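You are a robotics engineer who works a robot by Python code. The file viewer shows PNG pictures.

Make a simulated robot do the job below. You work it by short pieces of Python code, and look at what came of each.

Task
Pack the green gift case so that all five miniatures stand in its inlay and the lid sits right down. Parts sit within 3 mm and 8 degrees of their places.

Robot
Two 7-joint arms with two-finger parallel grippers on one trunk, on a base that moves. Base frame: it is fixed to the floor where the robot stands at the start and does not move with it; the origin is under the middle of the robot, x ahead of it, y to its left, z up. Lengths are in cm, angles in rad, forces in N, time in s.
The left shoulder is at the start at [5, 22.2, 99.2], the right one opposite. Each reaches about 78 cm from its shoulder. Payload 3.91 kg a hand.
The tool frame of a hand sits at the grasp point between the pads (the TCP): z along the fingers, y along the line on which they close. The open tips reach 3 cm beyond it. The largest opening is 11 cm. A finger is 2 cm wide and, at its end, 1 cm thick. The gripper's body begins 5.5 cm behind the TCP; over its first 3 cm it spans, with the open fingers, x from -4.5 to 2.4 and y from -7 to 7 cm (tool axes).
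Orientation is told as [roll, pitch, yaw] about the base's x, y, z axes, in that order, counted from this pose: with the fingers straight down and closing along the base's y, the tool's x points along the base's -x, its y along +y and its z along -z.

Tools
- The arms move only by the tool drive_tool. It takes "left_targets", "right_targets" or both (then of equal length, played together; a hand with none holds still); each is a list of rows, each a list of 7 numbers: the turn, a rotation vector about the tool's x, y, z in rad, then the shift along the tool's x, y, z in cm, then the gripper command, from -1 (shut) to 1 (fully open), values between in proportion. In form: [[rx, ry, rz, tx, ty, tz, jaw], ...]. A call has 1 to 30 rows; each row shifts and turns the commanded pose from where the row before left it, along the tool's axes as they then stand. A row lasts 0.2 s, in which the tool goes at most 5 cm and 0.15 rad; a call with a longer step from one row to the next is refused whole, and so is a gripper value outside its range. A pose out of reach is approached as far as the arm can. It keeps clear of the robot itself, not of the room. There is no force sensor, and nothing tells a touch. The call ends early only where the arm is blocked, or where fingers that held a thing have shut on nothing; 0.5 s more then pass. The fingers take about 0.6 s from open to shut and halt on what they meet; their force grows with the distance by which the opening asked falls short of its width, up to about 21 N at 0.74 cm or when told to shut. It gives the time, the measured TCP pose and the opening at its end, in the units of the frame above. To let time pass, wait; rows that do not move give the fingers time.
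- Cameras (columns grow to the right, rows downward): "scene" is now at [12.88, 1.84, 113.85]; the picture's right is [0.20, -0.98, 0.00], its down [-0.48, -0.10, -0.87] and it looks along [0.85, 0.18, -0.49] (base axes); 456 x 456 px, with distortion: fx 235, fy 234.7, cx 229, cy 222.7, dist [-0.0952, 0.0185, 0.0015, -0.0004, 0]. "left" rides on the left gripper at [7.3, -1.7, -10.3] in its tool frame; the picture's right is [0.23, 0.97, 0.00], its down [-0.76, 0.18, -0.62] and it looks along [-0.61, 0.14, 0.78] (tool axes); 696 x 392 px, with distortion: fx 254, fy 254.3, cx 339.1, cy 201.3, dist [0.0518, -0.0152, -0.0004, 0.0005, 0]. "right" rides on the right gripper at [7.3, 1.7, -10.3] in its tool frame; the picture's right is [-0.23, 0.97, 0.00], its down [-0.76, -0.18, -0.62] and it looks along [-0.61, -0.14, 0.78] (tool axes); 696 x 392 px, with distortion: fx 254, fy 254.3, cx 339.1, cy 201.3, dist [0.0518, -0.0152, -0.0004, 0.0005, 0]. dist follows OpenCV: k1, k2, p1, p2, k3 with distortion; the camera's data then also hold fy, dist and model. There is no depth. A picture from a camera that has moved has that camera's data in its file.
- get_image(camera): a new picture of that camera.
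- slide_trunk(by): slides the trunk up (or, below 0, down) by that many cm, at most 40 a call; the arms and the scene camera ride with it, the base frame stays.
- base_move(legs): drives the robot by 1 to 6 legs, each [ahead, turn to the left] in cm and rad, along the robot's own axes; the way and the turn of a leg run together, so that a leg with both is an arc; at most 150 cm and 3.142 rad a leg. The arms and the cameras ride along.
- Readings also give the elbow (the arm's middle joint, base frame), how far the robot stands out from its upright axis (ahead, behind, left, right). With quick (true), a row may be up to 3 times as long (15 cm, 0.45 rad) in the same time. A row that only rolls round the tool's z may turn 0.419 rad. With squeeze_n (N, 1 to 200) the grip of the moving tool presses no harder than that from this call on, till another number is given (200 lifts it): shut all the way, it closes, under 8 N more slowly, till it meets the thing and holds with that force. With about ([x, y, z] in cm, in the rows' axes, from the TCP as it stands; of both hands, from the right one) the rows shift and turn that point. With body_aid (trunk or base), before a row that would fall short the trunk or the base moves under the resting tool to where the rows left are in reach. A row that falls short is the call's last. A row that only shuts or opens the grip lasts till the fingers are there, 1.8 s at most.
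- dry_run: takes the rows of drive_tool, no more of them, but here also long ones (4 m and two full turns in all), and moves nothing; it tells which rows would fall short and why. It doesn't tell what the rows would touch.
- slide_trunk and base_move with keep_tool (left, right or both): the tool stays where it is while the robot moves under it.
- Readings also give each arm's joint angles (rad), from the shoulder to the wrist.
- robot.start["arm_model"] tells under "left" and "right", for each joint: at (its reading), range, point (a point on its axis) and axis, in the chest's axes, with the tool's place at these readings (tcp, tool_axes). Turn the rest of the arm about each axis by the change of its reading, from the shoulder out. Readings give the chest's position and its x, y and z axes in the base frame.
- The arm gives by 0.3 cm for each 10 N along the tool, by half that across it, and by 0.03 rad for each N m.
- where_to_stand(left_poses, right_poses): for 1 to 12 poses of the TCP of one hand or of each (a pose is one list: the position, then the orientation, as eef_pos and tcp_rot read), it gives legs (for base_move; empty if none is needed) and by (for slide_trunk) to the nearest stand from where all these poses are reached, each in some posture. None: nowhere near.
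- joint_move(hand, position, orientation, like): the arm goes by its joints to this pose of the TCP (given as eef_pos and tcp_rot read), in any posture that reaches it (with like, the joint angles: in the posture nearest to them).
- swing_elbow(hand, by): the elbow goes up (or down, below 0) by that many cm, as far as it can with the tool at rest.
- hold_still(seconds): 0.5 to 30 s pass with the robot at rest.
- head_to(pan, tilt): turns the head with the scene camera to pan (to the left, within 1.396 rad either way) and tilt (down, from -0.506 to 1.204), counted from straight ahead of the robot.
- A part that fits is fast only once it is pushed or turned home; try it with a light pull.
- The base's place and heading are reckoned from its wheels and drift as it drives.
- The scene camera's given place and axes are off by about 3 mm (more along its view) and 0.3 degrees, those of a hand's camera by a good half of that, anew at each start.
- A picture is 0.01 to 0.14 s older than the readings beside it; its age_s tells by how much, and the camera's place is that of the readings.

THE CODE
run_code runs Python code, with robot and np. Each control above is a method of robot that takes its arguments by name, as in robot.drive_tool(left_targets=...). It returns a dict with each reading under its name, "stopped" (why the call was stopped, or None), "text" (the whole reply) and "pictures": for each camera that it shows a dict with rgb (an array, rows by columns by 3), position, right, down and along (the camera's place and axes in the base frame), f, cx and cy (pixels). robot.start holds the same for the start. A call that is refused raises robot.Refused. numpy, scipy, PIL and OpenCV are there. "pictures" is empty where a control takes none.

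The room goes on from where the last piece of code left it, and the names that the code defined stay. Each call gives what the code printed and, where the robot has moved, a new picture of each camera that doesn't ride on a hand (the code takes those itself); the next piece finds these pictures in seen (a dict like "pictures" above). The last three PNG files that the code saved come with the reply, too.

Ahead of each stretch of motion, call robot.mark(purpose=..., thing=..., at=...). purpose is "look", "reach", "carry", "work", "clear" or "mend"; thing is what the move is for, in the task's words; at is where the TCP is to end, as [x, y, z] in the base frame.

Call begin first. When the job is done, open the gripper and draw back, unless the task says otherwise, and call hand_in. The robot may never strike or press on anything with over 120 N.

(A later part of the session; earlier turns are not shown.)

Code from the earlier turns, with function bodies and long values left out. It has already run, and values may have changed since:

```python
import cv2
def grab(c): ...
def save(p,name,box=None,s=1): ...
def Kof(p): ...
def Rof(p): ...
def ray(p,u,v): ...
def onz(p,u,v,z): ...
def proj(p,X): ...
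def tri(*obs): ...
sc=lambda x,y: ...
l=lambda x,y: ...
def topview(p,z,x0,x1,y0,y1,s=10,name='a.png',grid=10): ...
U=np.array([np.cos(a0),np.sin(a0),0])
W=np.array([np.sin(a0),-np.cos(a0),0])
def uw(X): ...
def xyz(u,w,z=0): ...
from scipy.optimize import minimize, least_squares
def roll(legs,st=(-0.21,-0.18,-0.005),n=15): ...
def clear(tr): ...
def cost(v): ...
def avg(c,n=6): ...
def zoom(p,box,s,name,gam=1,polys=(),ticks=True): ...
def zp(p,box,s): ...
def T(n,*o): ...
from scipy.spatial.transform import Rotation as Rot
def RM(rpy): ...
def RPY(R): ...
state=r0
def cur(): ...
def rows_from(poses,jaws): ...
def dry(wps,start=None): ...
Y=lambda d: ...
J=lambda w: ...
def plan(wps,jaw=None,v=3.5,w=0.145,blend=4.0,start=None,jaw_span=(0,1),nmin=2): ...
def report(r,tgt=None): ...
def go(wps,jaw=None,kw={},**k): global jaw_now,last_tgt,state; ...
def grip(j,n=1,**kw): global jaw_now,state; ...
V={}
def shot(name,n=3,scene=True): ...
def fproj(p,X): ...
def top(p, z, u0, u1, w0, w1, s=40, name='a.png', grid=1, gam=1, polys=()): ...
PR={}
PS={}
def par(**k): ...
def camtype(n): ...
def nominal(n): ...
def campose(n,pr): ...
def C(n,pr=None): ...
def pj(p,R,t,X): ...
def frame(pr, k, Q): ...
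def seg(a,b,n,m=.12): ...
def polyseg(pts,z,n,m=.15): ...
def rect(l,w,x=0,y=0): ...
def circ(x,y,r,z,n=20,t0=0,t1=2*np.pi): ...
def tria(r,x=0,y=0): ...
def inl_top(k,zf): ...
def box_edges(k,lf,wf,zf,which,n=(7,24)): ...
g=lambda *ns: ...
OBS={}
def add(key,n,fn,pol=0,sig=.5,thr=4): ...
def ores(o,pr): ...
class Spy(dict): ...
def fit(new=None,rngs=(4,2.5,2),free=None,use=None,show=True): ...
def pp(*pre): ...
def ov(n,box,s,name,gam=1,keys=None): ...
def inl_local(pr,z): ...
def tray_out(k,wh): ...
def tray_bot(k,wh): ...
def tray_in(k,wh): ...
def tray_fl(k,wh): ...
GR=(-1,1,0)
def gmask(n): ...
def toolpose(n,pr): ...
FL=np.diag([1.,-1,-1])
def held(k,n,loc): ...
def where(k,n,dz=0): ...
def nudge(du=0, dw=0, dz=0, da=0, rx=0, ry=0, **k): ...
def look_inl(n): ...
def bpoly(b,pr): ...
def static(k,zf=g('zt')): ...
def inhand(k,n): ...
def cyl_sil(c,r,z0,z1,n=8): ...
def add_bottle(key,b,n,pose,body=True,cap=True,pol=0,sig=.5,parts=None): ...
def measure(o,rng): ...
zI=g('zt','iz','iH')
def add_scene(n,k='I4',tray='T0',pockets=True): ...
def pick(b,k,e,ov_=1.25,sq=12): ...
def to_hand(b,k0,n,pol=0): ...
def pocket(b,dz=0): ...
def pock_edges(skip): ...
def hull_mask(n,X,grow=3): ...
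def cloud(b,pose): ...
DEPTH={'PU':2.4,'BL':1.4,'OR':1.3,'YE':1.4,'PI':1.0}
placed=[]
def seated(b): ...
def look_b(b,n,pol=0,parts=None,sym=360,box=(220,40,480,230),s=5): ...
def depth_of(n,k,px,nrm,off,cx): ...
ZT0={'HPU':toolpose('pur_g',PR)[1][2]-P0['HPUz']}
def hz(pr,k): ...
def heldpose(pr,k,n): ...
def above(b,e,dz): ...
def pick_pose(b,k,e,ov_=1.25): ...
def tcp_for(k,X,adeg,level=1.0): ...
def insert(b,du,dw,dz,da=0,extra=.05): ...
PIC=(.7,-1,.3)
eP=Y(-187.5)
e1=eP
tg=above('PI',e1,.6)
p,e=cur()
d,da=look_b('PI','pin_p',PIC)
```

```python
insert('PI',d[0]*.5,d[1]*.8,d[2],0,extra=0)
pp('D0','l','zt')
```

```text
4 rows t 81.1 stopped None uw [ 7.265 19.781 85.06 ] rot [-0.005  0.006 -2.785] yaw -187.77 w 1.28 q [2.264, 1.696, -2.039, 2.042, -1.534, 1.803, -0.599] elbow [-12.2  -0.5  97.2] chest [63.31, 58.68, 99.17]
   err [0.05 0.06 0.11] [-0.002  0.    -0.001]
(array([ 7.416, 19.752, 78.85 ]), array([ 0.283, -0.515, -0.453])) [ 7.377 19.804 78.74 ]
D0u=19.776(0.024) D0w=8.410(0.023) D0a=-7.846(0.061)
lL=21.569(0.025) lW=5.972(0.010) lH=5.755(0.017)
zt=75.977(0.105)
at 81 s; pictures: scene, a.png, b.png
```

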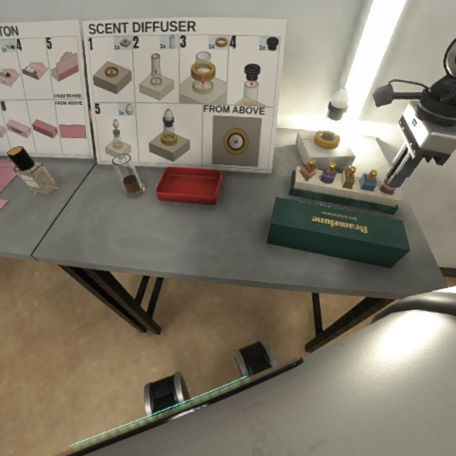

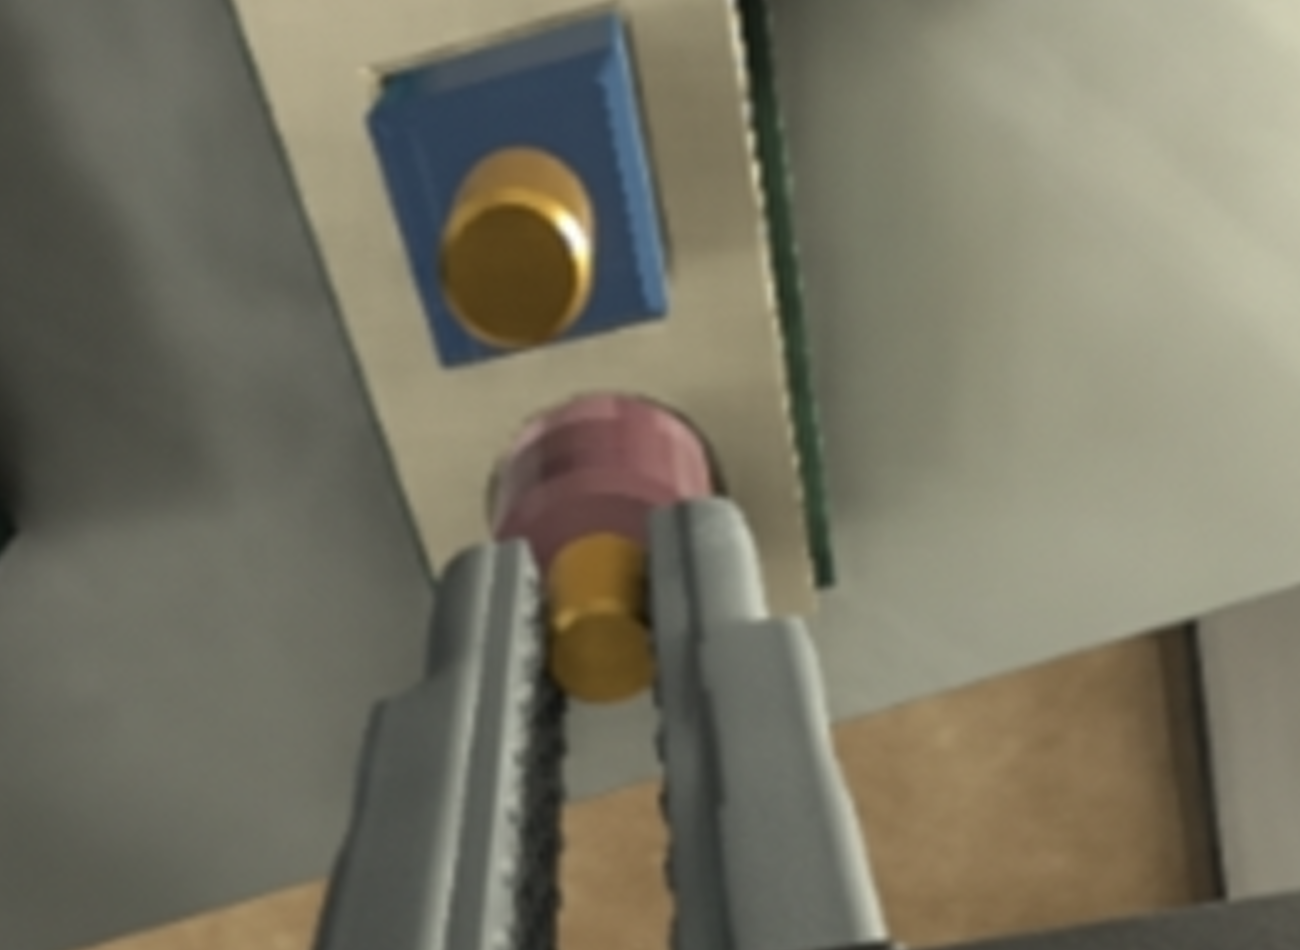

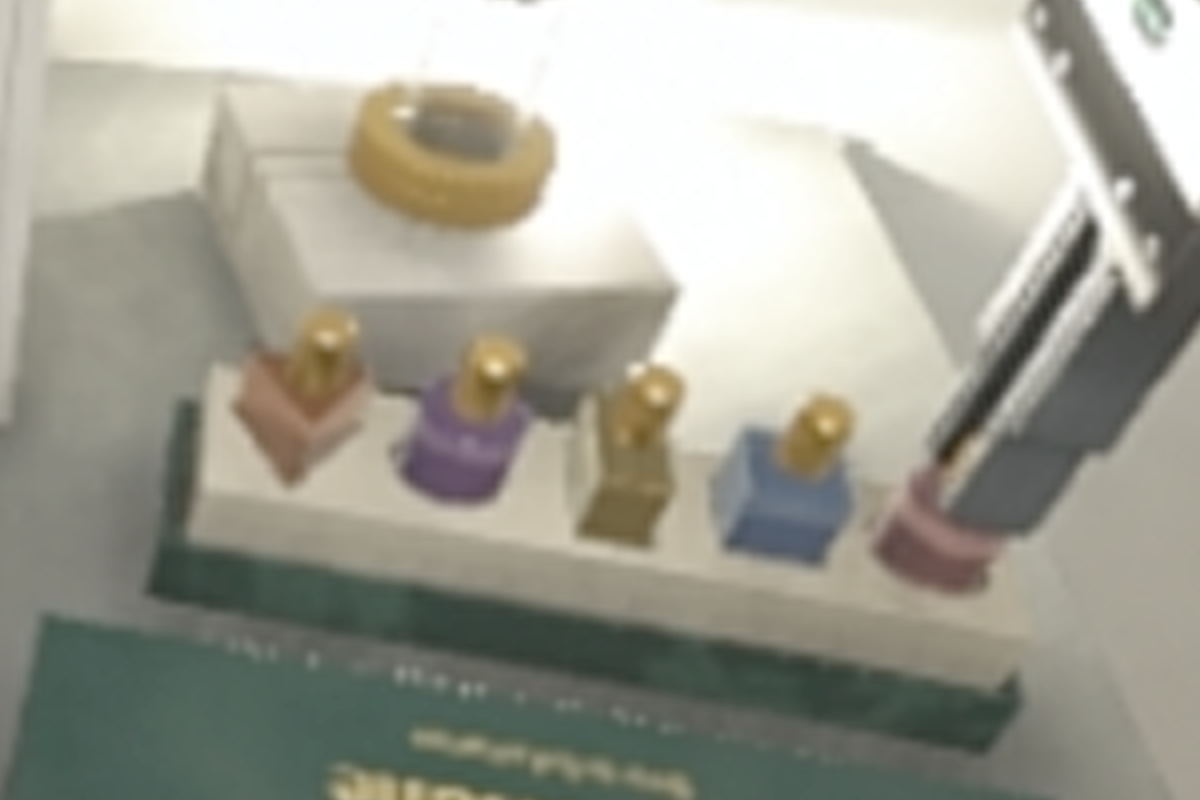

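```python
robot.mark(purpose='clear',thing='pink miniature',at=list(cur()[0]+[0,0,4]))
grip(J(3.3));placed.append('PI')
eD=Y(-180+PR['D0a']);tg=xyz(PR['D0u'],PR['D0w'],82.2)
robot.mark(purpose='reach',thing='lid',at=list(tg))
p,e=cur()
go([(np.r_[p[:2],89.3],e),(np.r_[tg[:2],89.3],eD),(tg+[0,0,4.8],eD)],blend=2.5,jaw=J(8),jaw_span=(.2,.8))
save(shot('lid_h'),'a.png',s=2)
zoom(V['lid_h'],(440,0,696,260),4.5,'b.png');zoom(V['s_lid_h'],(250,120,430,280),6,'c.png',.7);
```

```text
t 81.7 stopped None uw [ 7.265 19.781 85.07 ] rot [-0.005  0.006 -2.785] yaw -187.77 w 3.24 q [2.264, 1.696, -2.039, 2.042, -1.534, 1.803, -0.599] elbow [-12.2  -0.5  97.2] chest [63.31, 58.68, 99.17]
8 rows t 83.7 stopped None uw [19.743  8.317 86.96 ] rot [-0.002 -0.005 -2.787] yaw -187.88 w 7.99 q [2.262, 1.41, -1.979, 2.48, -1.288, 1.662, 0.093] elbow [ -8.7   4.8 102.7] chest [63.3, 58.64, 99.15]
   err [-0.03 -0.09 -0.04] [-0.002 -0.005 -0.001]
at 84 s; pictures: scene, a.png, b.png, c.png
```

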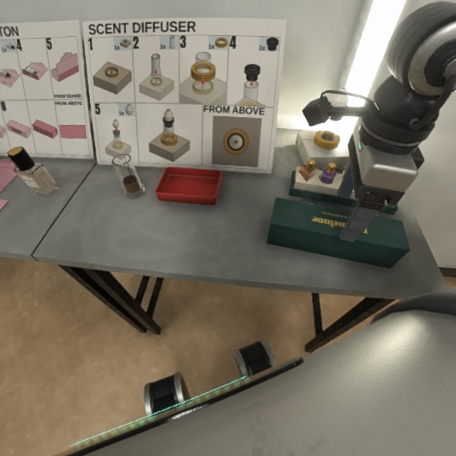

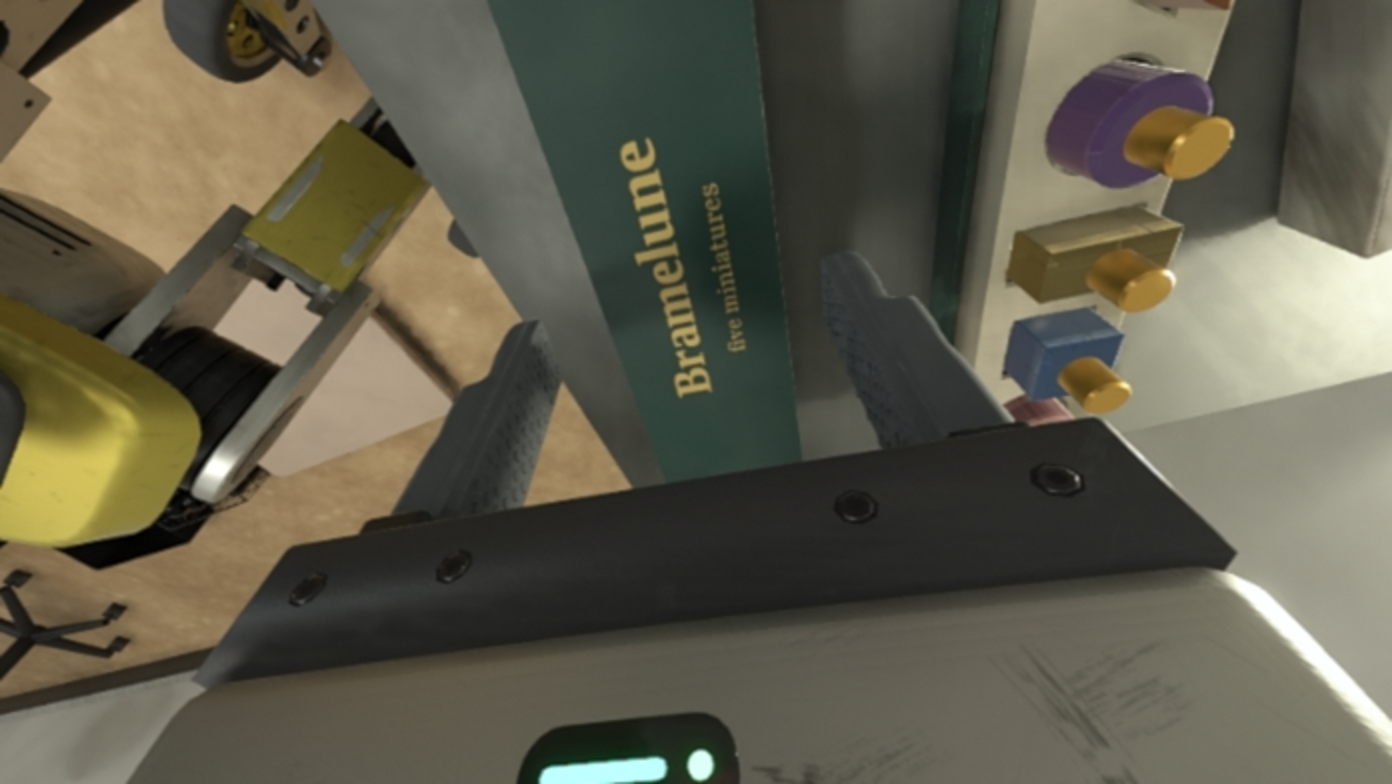

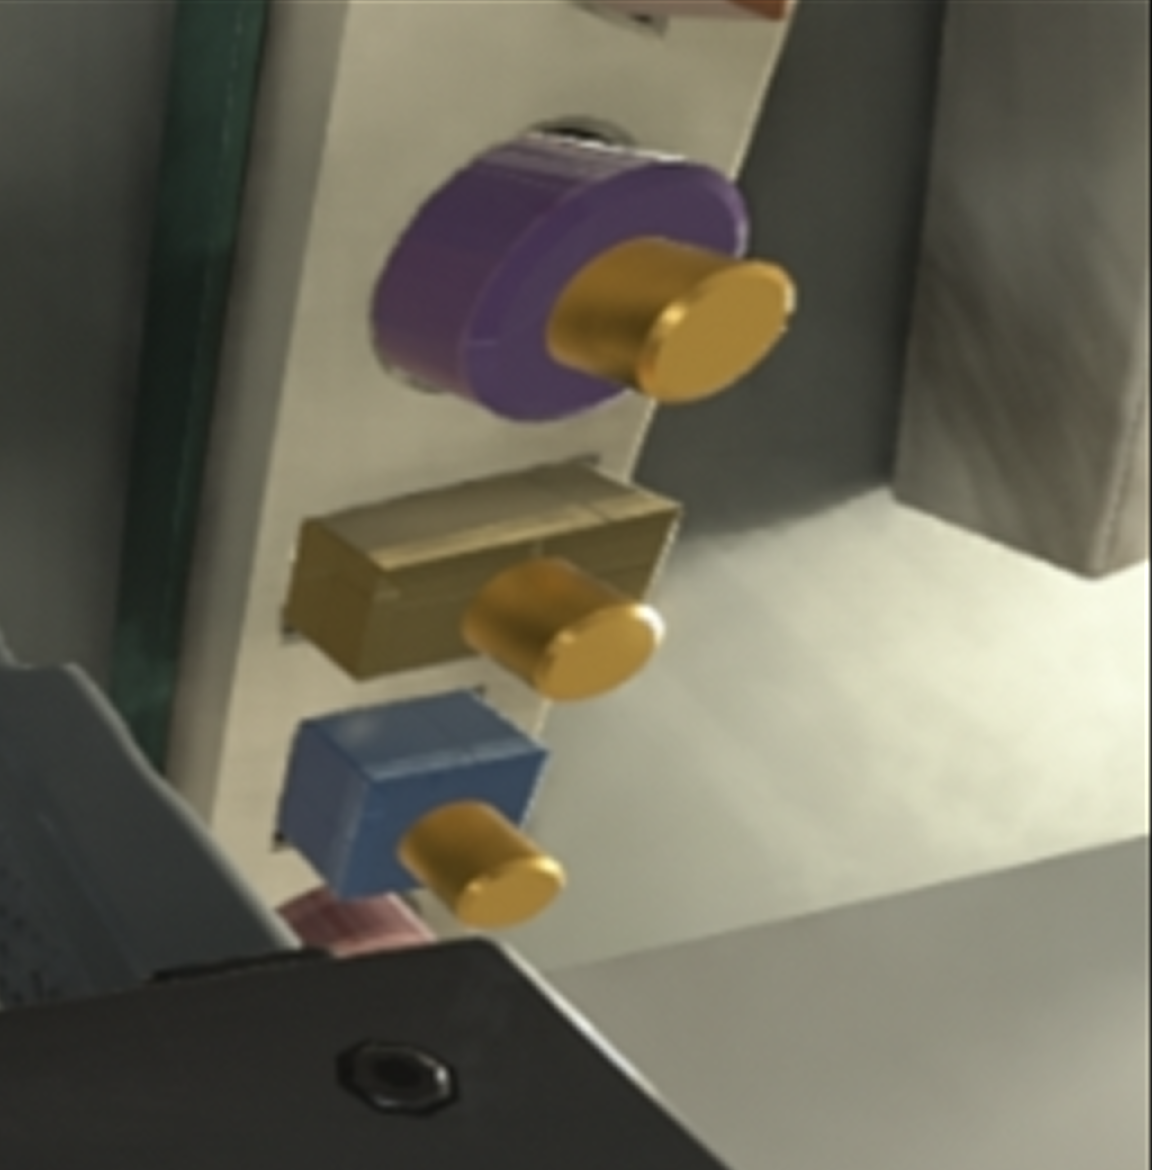

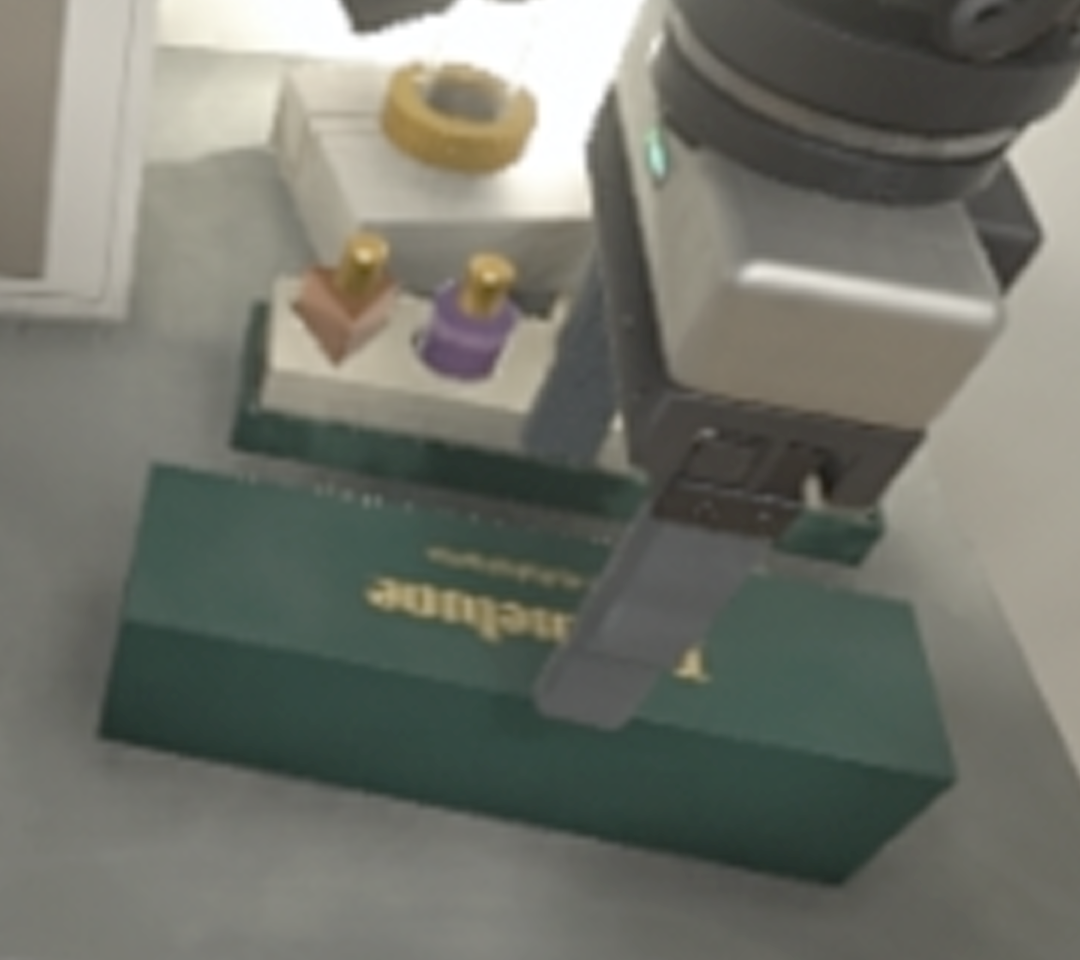

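```python
lidtop=lambda wh,k='D0':box_edges(k,g('lL'),g('lW'),g('zt','lH'),wh,(9,30))
add('D0t','lid_h',lidtop([1,3]),pol=GR,thr=2);add('D0t','ora_h',lidtop([0,1,2,3]))
V['lid_h']['mask']=[]
for o in placed: hull_mask('lid_h',cloud(o,seated(o)),3)
par(I5u=(PR['I4u'],.1),I5w=(PR['I4w'],.1),I5a=(PR['I4a'],.3));IK='I5'
add('I5','lid_h',pock_edges(placed),pol=1)
for n in ['PI_in']:
    V[n]['mask']=[]
    for o in placed: hull_mask(n,cloud(o,seated(o)),3)
    add('I5',n,pock_edges(placed),pol=1)
fit(new=['lid_h','PI_in',('D0t','ora_h')]);pp('D0','l','I5','zt')
keys=[]
for b,views in dict(PU=['lid_h','YE_in','s_pin_p'],YE=['lid_h','s_pin_p'],BL=['lid_h','PI_in','s_pin_p'],OR=['s_pin_p','s_lid_h']).items():
    X=uw(pocket(b));k=b+'9';par(**{k+'u':(X[0],.08),k+'w':(X[1],.08),k+'a':(PR['I5a'],3),k+'d':(DEPTH[b],1)})
    for n in views:
        add_bottle(k,b,n,static(k,(lambda k:lambda pr:zI(pr)-pr[k+'d'])(k)),body=False);keys.append((k+'c',n))
fit(new=keys,use=keys,free=lambda n:n[2:3]=='9',rngs=(4,2));pp('PU9','YE9','BL9','OR9')
for k in keys: del OBS[k]
tg=xyz(PR['D0u'],PR['D0w'],82.3)
r=go([(tg,Y(-180+PR['D0a']))],v=2,jaw=J(7.5))
if r and np.linalg.norm(cur()[0]-tg)<.45: grip(-1,squeeze_n=200)
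save(shot('lid_g'),'a.png',s=2)
```

```text
('D0t', 'lid_h') 46 med|r| 0.14; ('D0t', 'ora_h') 42 med|r| 0.30; ('I5', 'lid_h') 12 med|r| 0.10; ('I5', 'PI_in') 19 med|r| 0.10; 
D0u=19.794(0.021) D0w=8.449(0.020) D0a=-7.919(0.052)
lL=21.583(0.024) lW=5.988(0.009) lH=5.760(0.016)
I5u=15.286(0.099) I5w=20.898(0.027) I5a=-7.817(0.115)
zt=75.979(0.104)
('PU9c', 'lid_h') 0 med|r| 0.00; ('PU9c', 'YE_in') 22 med|r| 0.34; ('PU9c', 's_pin_p') 0 med|r| 0.00; ('YE9c', 'lid_h') 0 med|r| 0.00; ('YE9c', 's_pin_p') 0 med|r| 0.00; ('BL9c', 'lid_h') 0 med|r| 0.00; ('BL9c', 'PI_in') 0 med|r| 0.00; ('BL9c', 's_pin_p') 0 med|r| 0.00; ('OR9c', 's_pin_p') 0 med|r| 0.00; ('OR9c', 's_lid_h') 13 med|r| 0.12; 
PU9u=19.338(0.023) PU9w=21.595(0.017) PU9a=-7.817(3.000) PU9d=2.058(0.094)
YE9u=15.286(0.080) YE9w=20.898(0.080) YE9a=-7.817(3.000) YE9d=1.500(1.000)
BL9u=11.334(0.080) BL9w=20.355(0.080) BL9a=-7.817(3.000) BL9d=1.500(1.000)
OR9u=23.175(0.039) OR9w=21.978(0.077) OR9a=-7.817(3.000) OR9d=1.573(0.073)
4 rows t 84.7 stopped None uw [19.838  8.606 82.3  ] rot [ 0.003  0.004 -2.786] yaw -187.83 w 7.65 q [2.124, 1.431, -2.056, 2.508, -1.478, 1.546, 0.087] elbow [ -9.1   5.2 101.7] chest [63.31, 58.64, 99.15]
   err [0.04 0.16 0.  ] [0.003 0.004 0.002]
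t 85.7 stopped None uw [19.838  8.606 82.32 ] rot [ 0.004  0.004 -2.786] yaw -187.83 w 5.96 q [2.126, 1.431, -2.056, 2.508, -1.478, 1.546, 0.087] elbow [ -9.1   5.2 101.7] chest [63.3, 58.65, 99.15]
at 86 s; pictures: scene, a.png
```

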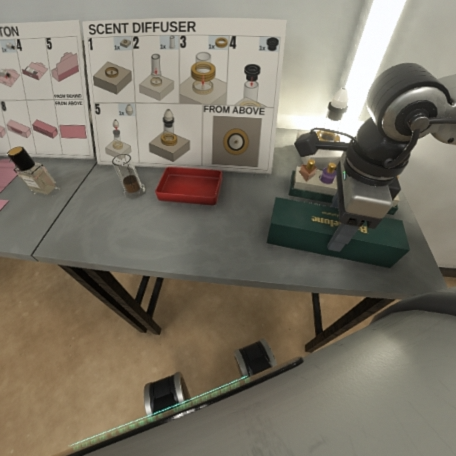

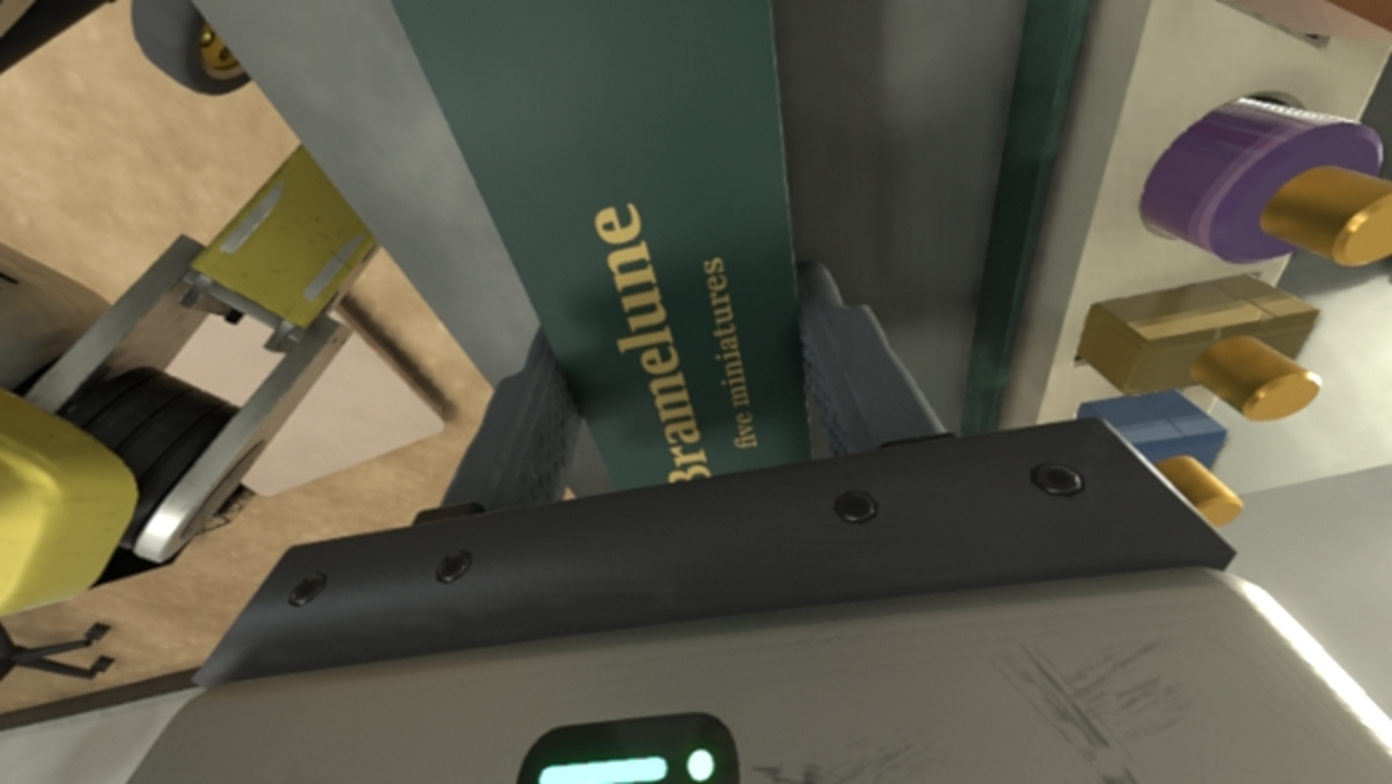

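```python
V['lid_g']['mask']=[]
for o in placed: hull_mask('lid_g',cloud(o,seated(o)),3)
add('I5','lid_g',pock_edges(placed),pol=1)
par(D1u=(PR['D0u'],.1),D1w=(PR['D0w']+.15,.3),D1a=(PR['D0a'],1))
add('D1t','lid_g',lidtop([1,3],'D1'),pol=GR,thr=2)
V['s_lid_g']['mask']=[[(325,248),(345,254),(365,225),(400,215),(400,150),(330,150)]]
add('D1t','s_lid_g',lidtop([1,2,3],'D1'));add('D1b','s_lid_g',box_edges('D1',g('lL'),g('lW'),g('zt'),[0,1]));add('T0b','s_lid_g',tray_bot('T0',[0,1]))
fit(new=['lid_g','s_lid_g']);pp('D0','D1','I5','I4','zt','l')
def depthcheck(spec):
    keys=[];sv={}
    for b,views in spec.items():
        X=uw(pocket(b));k=b+'9';par(**{k+'u':(X[0],.08),k+'w':(X[1],.08),k+'a':(PR['I5a'],3),k+'d':(DEPTH[b],1)})
        for n in views:
            if n not in sv: sv[n]=V[n].get('mask',[]);V[n]['mask']=[]
            add_bottle(k,b,n,static(k,(lambda k:lambda pr:zI(pr)-pr[k+'d'])(k)),body=False);keys.append((k+'c',n))
    fit(new=keys,use=keys,free=lambda n:n[2:3]=='9',rngs=(4,2));pp(*[b+'9' for b in spec])
    for n in sv: V[n]['mask']=sv[n]
    for k in keys: del OBS[k]
depthcheck(dict(PU=['lid_h','lid_g','yel_p','s_pin_p'],YE=['lid_h','lid_g','s_pin_p'],BL=['lid_h','pin_p','s_pin_p'],OR=['s_pin_p','s_yel_p']))
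B,t=static('D1',g('zt','lH'))(PR);A,tp=toolpose('lid_g',PR);Bh=A.T@B;x=A.T@(t-tp)
f=lambda v:Rot.from_matrix(Bh.T@cv2.Rodrigues(np.radians([v[0],v[1],0.]))[0]@FL@cv2.Rodrigues(np.radians([0.,0,v[2]]))[0]).as_rotvec()
v=least_squares(f,[0,0,0]).x
par(HDx=(x[0],.06),HDy=(x[1],.06),HDz=(x[2],.04),HDrx=(v[0],.3),HDry=(v[1],.5),HDa=(v[2],.3));ZT0['HD']=PR['zt'];pp('HD')
```

```text
('I5', 'lid_g') 6 med|r| 0.12; ('D1t', 'lid_g') 19 med|r| 0.14; ('D1t', 's_lid_g') 46 med|r| 0.08; ('D1b', 's_lid_g') 31 med|r| 0.08; ('T0b', 's_lid_g') 16 med|r| 0.13; 
D0u=19.791(0.021) D0w=8.454(0.020) D0a=-7.916(0.052)
D1u=19.807(0.043) D1w=8.486(0.027) D1a=-7.883(0.097)
I5u=15.285(0.099) I5w=20.905(0.026) I5a=-7.820(0.104)
I4u=15.305(0.019) I4w=20.900(0.020) I4a=-7.885(0.055)
zt=75.988(0.104)
lL=21.581(0.023) lW=5.989(0.009) lH=5.762(0.016)
('PU9c', 'lid_h') 21 med|r| 0.48; ('PU9c', 'lid_g') 14 med|r| 0.32; ('PU9c', 'yel_p') 19 med|r| 0.73; ('PU9c', 's_pin_p') 22 med|r| 0.22; ('YE9c', 'lid_h') 20 med|r| 0.33; ('YE9c', 'lid_g') 18 med|r| 0.37; ('YE9c', 's_pin_p') 18 med|r| 0.50; ('BL9c', 'lid_h') 22 med|r| 0.35; ('BL9c', 'pin_p') 20 med|r| 0.42; ('BL9c', 's_pin_p') 22 med|r| 0.40; ('OR9c', 's_pin_p') 13 med|r| 0.10; ('OR9c', 's_yel_p') 15 med|r| 0.18; 
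PU9u=19.176(0.008) PU9w=21.408(0.009) PU9a=-7.820(3.000) PU9d=2.451(0.012)
YE9u=15.291(0.027) YE9w=20.944(0.024) YE9a=-7.820(3.000) YE9d=1.513(0.026)
BL9u=11.367(0.009) BL9w=20.378(0.008) BL9a=-7.820(3.000) BL9d=1.431(0.015)
OR9u=23.188(0.032) OR9w=21.988(0.077) OR9a=-7.820(3.000) OR9d=1.524(0.064)
HDx=-0.124(0.000) HDy=0.013(0.000) HDz=0.440(0.000) HDrx=0.203(0.000) HDry=-0.294(0.000) HDa=-0.099(0.000)
at 86 s; pictures: none, as the robot has not moved
```

```python
cu,cw,ca=15.30,20.90,-7.86
tg,e1=tcp_for('HD',xyz(cu,cw,84.9+PR['lH']),ca);print(uw(tg),e1)
robot.mark(purpose='carry',thing='lid',at=list(np.r_[tg[:2],84.2]))
p,e=cur()
go([(np.r_[p[:2],92.3],e),(np.r_[tg[:2],92.3],e1),(tg,e1)],v=3,blend=3)
shot('lid_p1');save(V['lid_p1'],'a.png',s=2);zoom(V['s_lid_p1'],(270,110,440,230),7,'b.png',.7);print(where('HD','lid_p1',-PR['lH']))
```

```text
[15.423 20.902 91.103] [ 0.004  0.005 -2.785]
10 rows t 88.2 stopped None uw [15.311 20.816 90.98 ] rot [ 0.004  0.004 -2.786] yaw -187.83 w 5.96 q [2.25, 1.384, -1.944, 1.981, -1.342, 1.789, -0.372] elbow [ -8.2   5.6 103.3] chest [63.32, 58.53, 99.09]
   err [-0.11 -0.09 -0.12] [ 0.001 -0.001 -0.001]
(array([15.143, 20.767, 84.707]), array([ 0.049,  0.064, -7.885]))
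at 88 s; pictures: scene, a.png, b.png
```

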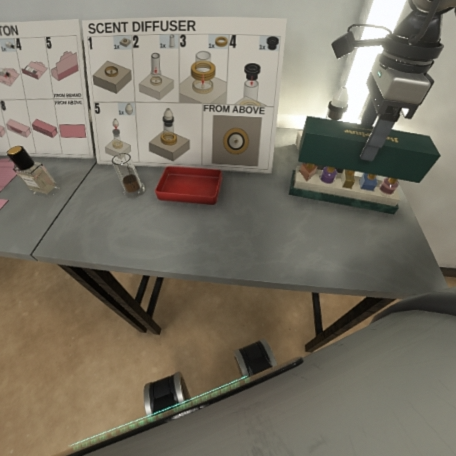

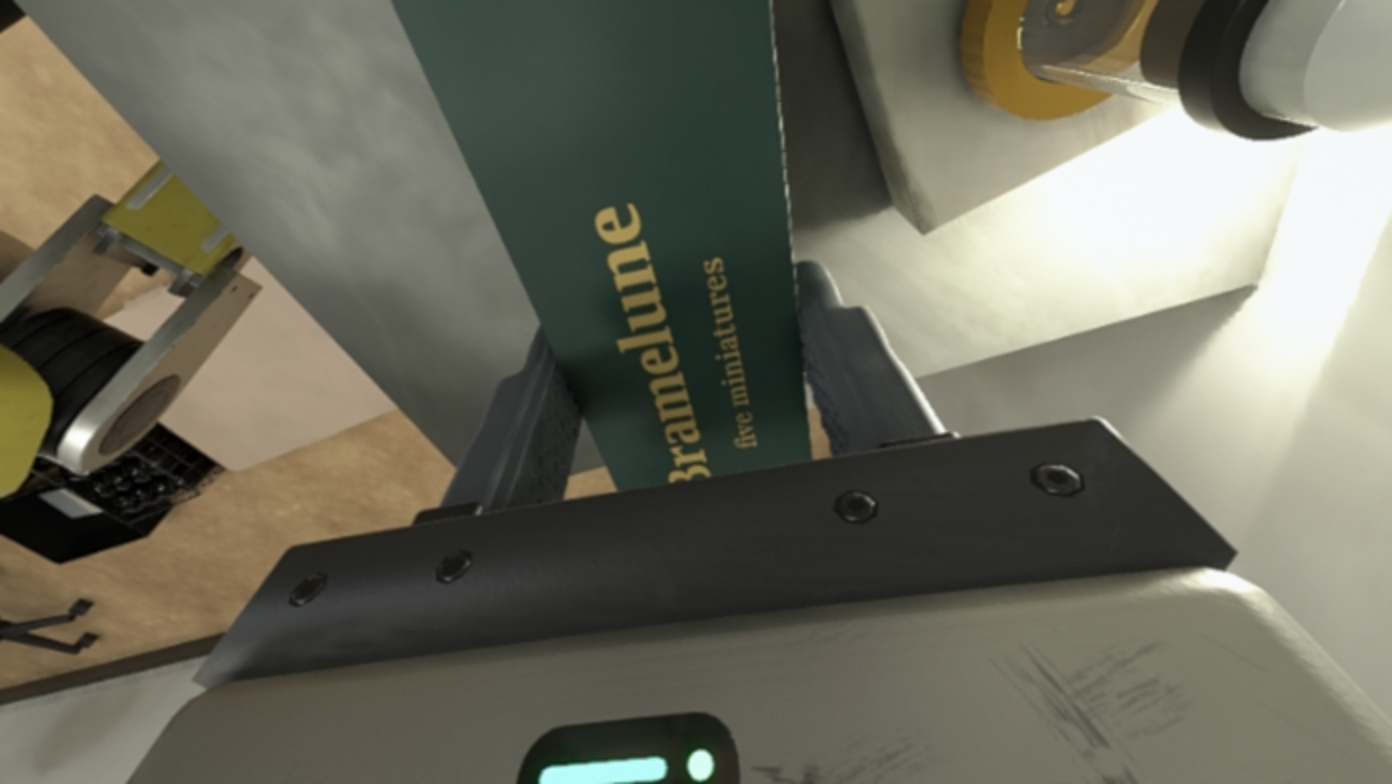

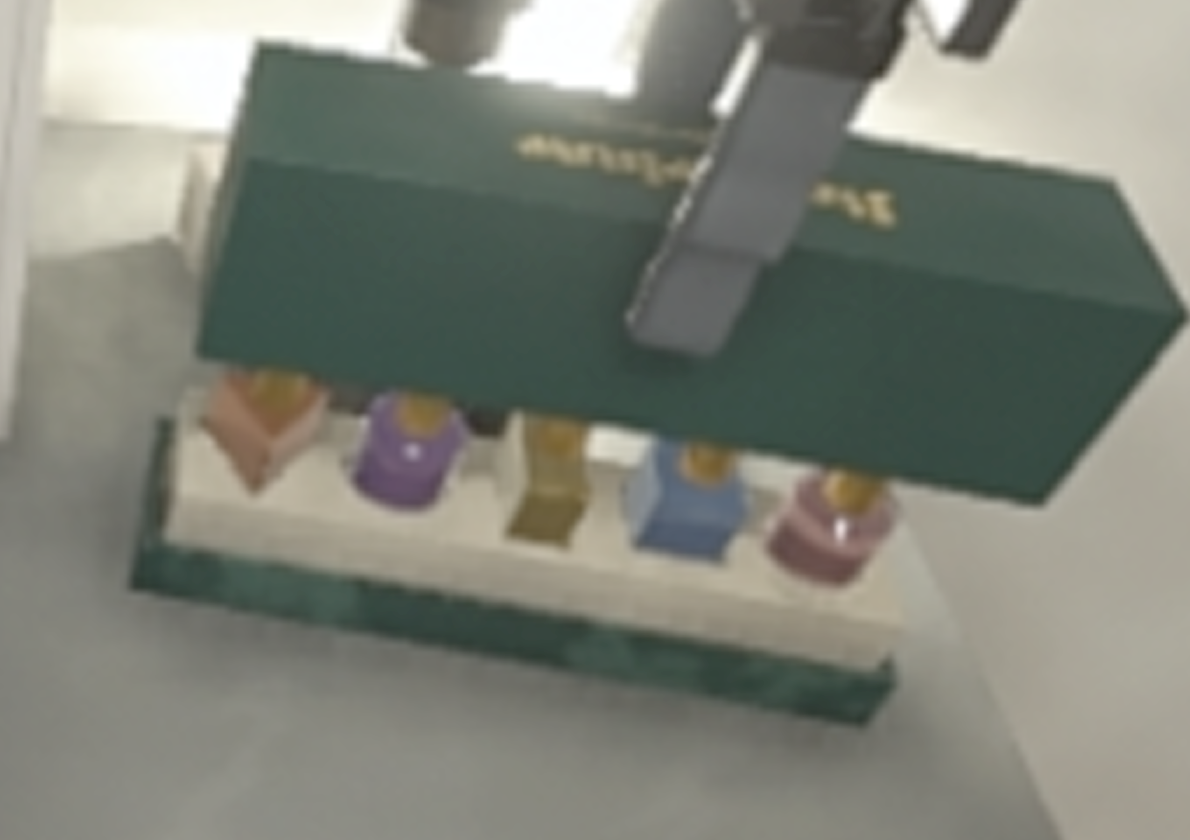

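```python
def lid_local(pr): 
    t=polyseg(rect(pr['lL'],pr['lW']),0,(9,30));b=polyseg(rect(pr['lL'],pr['lW']),-pr['lH'],(9,30));L,Wd=pr['lL']/2,pr['lW']/2
    return t,b,[seg([-L,Wd,0],[-L,Wd,-pr['lH']],9),seg([L,-Wd,0],[L,-Wd,-pr['lH']],9)]
par(PEu=(17.3,1),PEw=(34.65,1),PEa=(10,3),pL=(10.8,.5),pH=(3.6,.5))
def add_ped(n):
    add('PEt',n,box_edges('PE',g('pL'),g('pL'),g('zt','pH'),[2],(20,20)),pol=-1,thr=3);add('PEb',n,lambda pr:[box_edges('PE',g('pL'),g('pL'),g('zt'),[1],(20,20))(pr)[0][:15],frame(pr,'PE',seg([-pr['pL']/2,pr['pL']/2,pr['zt']],[-pr['pL']/2,pr['pL']/2,pr['zt']+pr['pH']],8,.2))],thr=3,sig=.8)
def look_lid(n):
    A,tp=toolpose(n,PR);V['s_'+n]['mask']=[];h=V[n]['width']/2
    for s in (1,-1): hull_mask('s_'+n,tp+np.array([(x,s*y,z) for x in(-1.3,1.3) for y in(h,h+2.2) for z in (3 if s<0 else .4,-8)])@A.T,1.5)
    add('HD',n,held('HD',n,lambda pr:lid_local(pr)[0][1::2]),pol=GR,thr=2)
    add('HD','s_'+n,held('HD',n,lambda pr:(lambda t,b,v:t[1:3]+b[0:2]+v)(*lid_local(pr))))
    add('T0b','s_'+n,lambda pr:tray_bot('T0',[0,1])(pr)+[frame(pr,'T0',seg([-pr['tL']/2,pr['tW']/2,pr['zt']],[-pr['tL']/2,pr['tW']/2,pr['zt']+pr['tH']],4,.25))])
    add('I5','s_'+n,lambda pr:inl_top('I5',zI)(pr)[1:2],pol=1,thr=2)
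    add_ped(n)
    fit(new=[n,'s_'+n],rngs=(3,2,1.5));pp('HD','T0','I5','tL','lL','tW','lW');X,ang=where('HD',n,-PR['lH']);print(X,ang)
    ov('s_'+n,(270,110,440,230),7,'b.png',.7);ov(n,(150,0,696,260),2.5,'a.png',.8);return X,ang
for n in ['tray_h1','tray_h2','tray_h3','tray_in','yel_p','pin_p']: add_ped(n)
fit(new=['PEt','PEb'],rngs=(6,4,2),use=[k for k in OBS if k[0] in('PEt','PEb')],free=lambda n:n[:2] in('PE','pL','pH'));pp('PE','p')
X,ang=look_lid('lid_p1')
assert abs(X[0]-cu)<.5 and abs(X[1]-cw)<.5
nudge(cu-X[0],cw-X[1],zI(PR)+.55-X[2],da=ca-ang[2],v=1.6)
shot('lid_p2');X,ang=look_lid('lid_p2')
```

```text
('PEt', 'tray_h1') 13 med|r| 0.13; ('PEb', 'tray_h1') 23 med|r| 0.75; ('PEt', 'tray_h2') 14 med|r| 0.11; ('PEb', 'tray_h2') 20 med|r| 0.14; ('PEt', 'tray_h3') 14 med|r| 0.11; ('PEb', 'tray_h3') 20 med|r| 0.14; ('PEt', 'tray_in') 13 med|r| 0.22; ('PEb', 'tray_in') 20 med|r| 0.16; ('PEt', 'yel_p') 16 med|r| 0.24; ('PEb', 'yel_p') 19 med|r| 0.33; ('PEt', 'pin_p') 0 med|r| 0.00; ('PEb', 'pin_p') 0 med|r| 0.00; 
PEu=17.262(0.273) PEw=34.690(0.192) PEa=9.897(0.102)
pL=10.801(0.471) pH=3.559(0.029)
('HD', 'lid_p1') 19 med|r| 0.13; ('HD', 's_lid_p1') 88 med|r| 0.12; ('T0b', 's_lid_p1') 35 med|r| 0.14; ('I5', 's_lid_p1') 24 med|r| 0.07; ('PEt', 'lid_p1') 17 med|r| 0.08; ('PEb', 'lid_p1') 20 med|r| 0.18; 
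HDx=-0.076(0.036) HDy=0.008(0.017) HDz=0.459(0.022) HDrx=0.310(0.230) HDry=-0.290(0.115) HDa=0.010(0.091)
T0u=15.285(0.023) T0w=20.905(0.018) T0a=-7.798(0.070)
I5u=15.286(0.099) I5w=20.901(0.025) I5a=-7.843(0.100)
tL=21.527(0.032)
lL=21.577(0.021)
tW=5.877(0.014)
lW=5.985(0.008)
[15.214 20.864 84.672] [ 0.098  0.048 -7.765]
5 rows t 89.5 stopped None uw [15.399 20.863 86.63 ] rot [ 0.004  0.004 -2.786] yaw -187.83 w 5.96 q [2.161, 1.417, -1.979, 2.028, -1.417, 1.686, -0.368] elbow [ -8.6   5.2 101.9] chest [63.32, 58.53, 99.09]
   err [0.   0.01 0.12] [0.    0.    0.002]
('HD', 'lid_p2') 19 med|r| 0.16; ('HD', 's_lid_p2') 90 med|r| 0.32; ('T0b', 's_lid_p2') 35 med|r| 0.16; ('I5', 's_lid_p2') 4 med|r| 1.45; ('PEt', 'lid_p2') 16 med|r| 0.09; ('PEb', 'lid_p2') 20 med|r| 0.13; 
HDx=-0.056(0.031) HDy=0.017(0.016) HDz=0.450(0.020) HDrx=0.690(0.203) HDry=-0.348(0.091) HDa=0.025(0.072)
T0u=15.281(0.022) T0w=20.903(0.018) T0a=-7.784(0.069)
I5u=15.286(0.099) I5w=20.899(0.025) I5a=-7.849(0.100)
tL=21.530(0.030)
lL=21.581(0.021)
tW=5.865(0.014)
lW=5.980(0.008)
[15.374 20.782 80.393] [ 0.422  0.068 -7.809]
at 90 s; pictures: scene, b.png, a.png
```

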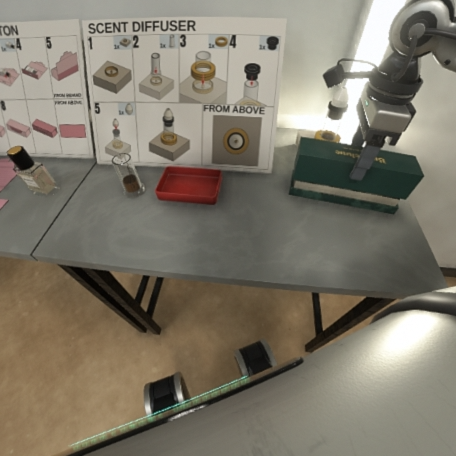

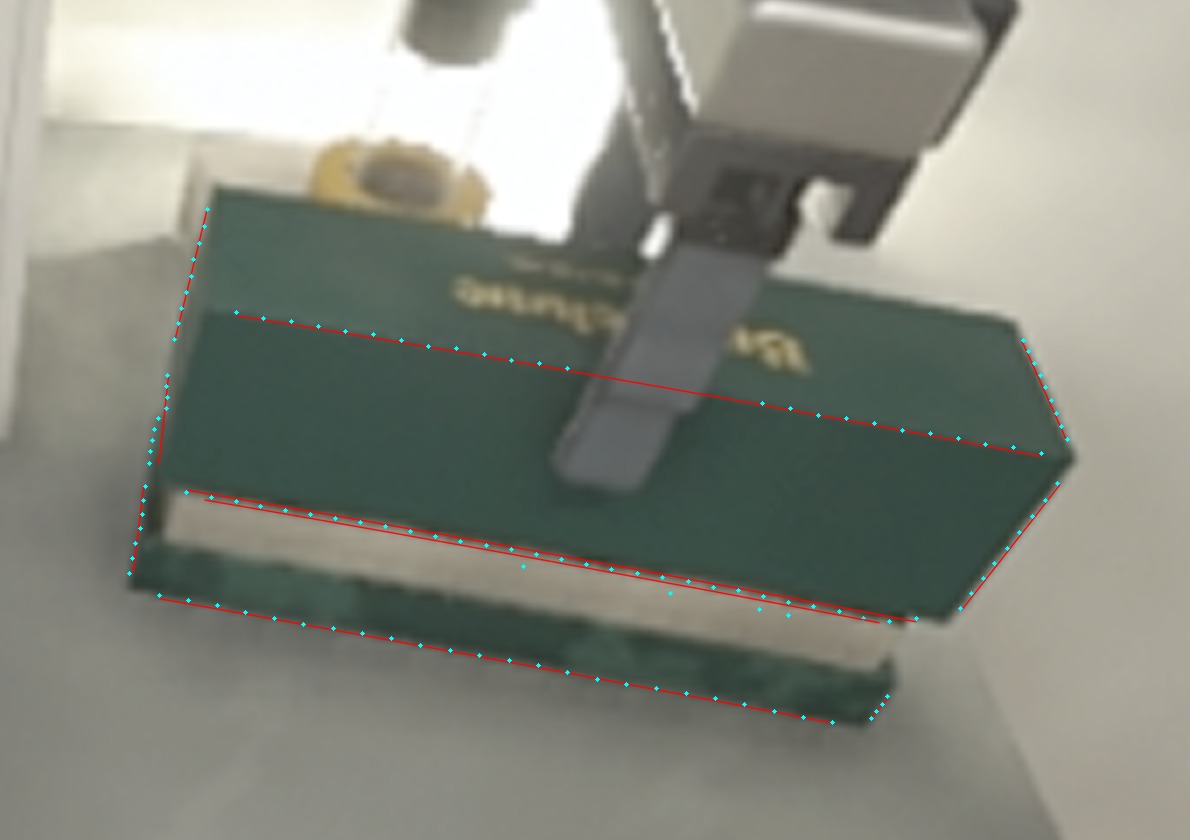

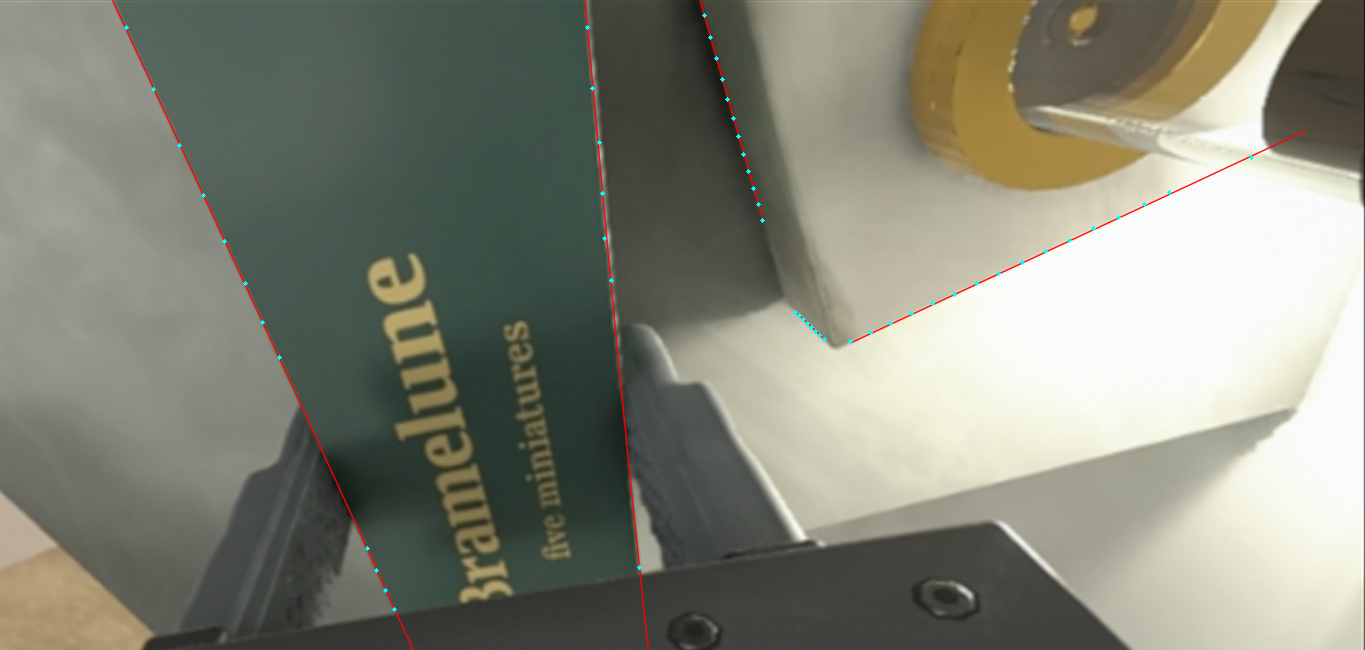

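```python
del OBS['I5','s_lid_p2']
for n in ['lid_p1','lid_p2']:
    add('HD','s_'+n,held('HD',n,lambda pr:(lambda t,b,v:t[1:3]+b[1:2]+v)(*lid_local(pr))),sig=.8)
PS['HDrx']=.12
fit(new=[('HD','s_lid_p1'),('HD','s_lid_p2')],rngs=(2,1.5));pp('HD','T0','I5','I4','vlid_p2');X,ang=where('HD','lid_p2',-PR['lH']);print(X,ang,zI(PR),PR['zt']+PR['tH'])
# has the lid slipped in the hand since the grip?
a=cv2.cvtColor(V['lid_g']['rgb'],cv2.COLOR_RGB2GRAY)[90:225,292:385].astype('f4');b=cv2.cvtColor(V['lid_p2']['rgb'],cv2.COLOR_RGB2GRAY)[90:225,292:385].astype('f4')
print(cv2.findTransformECC(a,b,np.eye(2,3,dtype='f4'),cv2.MOTION_TRANSLATION))
ims=[cv2.cvtColor(top(C(n),PR['zt']+PR['lH'],15.8,25,6.8,10.6,30,None,0),cv2.COLOR_RGB2GRAY).astype('f4') for n in ['lid_h','lid_g','ora_h','tray_h2']]
for im in ims[1:]: print(cv2.findTransformECC(ims[0],im,np.eye(2,3,dtype='f4'),cv2.MOTION_TRANSLATION)[1][:,2]/-30)
```

```text
('HD', 's_lid_p1') 79 med|r| 0.12; ('HD', 's_lid_p2') 81 med|r| 0.29; 
HDx=-0.071(0.034) HDy=0.012(0.016) HDz=0.454(0.020) HDrx=0.254(0.115) HDry=-0.297(0.115) HDa=0.005(0.076)
T0u=15.284(0.022) T0w=20.903(0.018) T0a=-7.804(0.069)
I5u=15.286(0.099) I5w=20.901(0.025) I5a=-7.842(0.100)
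I4u=15.302(0.018) I4w=20.898(0.018) I4a=-7.899(0.054)
vlid_p2_0=0.022(0.026) vlid_p2_1=-0.004(0.022) vlid_p2_2=-0.016(0.031) vlid_p2_3=-0.000(0.001) vlid_p2_4=0.000(0.001) vlid_p2_5=0.000(0.001)
[15.355 20.824 80.411] [-0.015  0.012 -7.827] 79.65889738198796 77.87017239233552
(0.9871130892445139, array([[ 1.   ,  0.   ,  0.063],
       [ 0.   ,  1.   , -0.062]], dtype=float32))
[0.069 0.037]
[0.047 0.012]
[ 0.073 -0.029]
at 90 s; pictures: none, as the robot has not moved
```

```python
robot.mark(purpose='work',thing='lid',at=list(np.r_[cur()[0][:2],84.1]))
p,e=cur();q=p-.05*U+.075*W
go([(q+[0,0,-.25],e),(q+[0,0,-1.4],e)],v=.5,blend=.1)
shot('lid_p3');zoom(V['s_lid_p3'],(270,110,440,230),7,'b.png',.7);save(V['lid_p3'],'a.png',s=2);print(where('HD','lid_p3',-PR['lH']))
def slip(n):
    b=cv2.cvtColor(V[n]['rgb'],cv2.COLOR_RGB2GRAY)[90:225,292:385].astype('f4');return cv2.findTransformECC(a,b,np.eye(2,3,dtype='f4'),cv2.MOTION_TRANSLATION)[1][:,2]
print(slip('lid_p3'))
```

```text
5 rows t 90.8 stopped None uw [15.335 20.897 85.25 ] rot [ 0.003  0.004 -2.786] yaw -187.83 w 5.96 q [2.128, 1.429, -1.995, 2.037, -1.447, 1.648, -0.374] elbow [ -9.1   5.  101.7] chest [63.32, 58.53, 99.09]
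   err [-0.01 -0.04  0.02] [-0.001  0.     0.   ]
(array([15.282, 20.827, 78.99 ]), array([ 0.124,  0.053, -7.783]))
[ 0.086 -0.062]
at 91 s; pictures: scene, b.png, a.png
```

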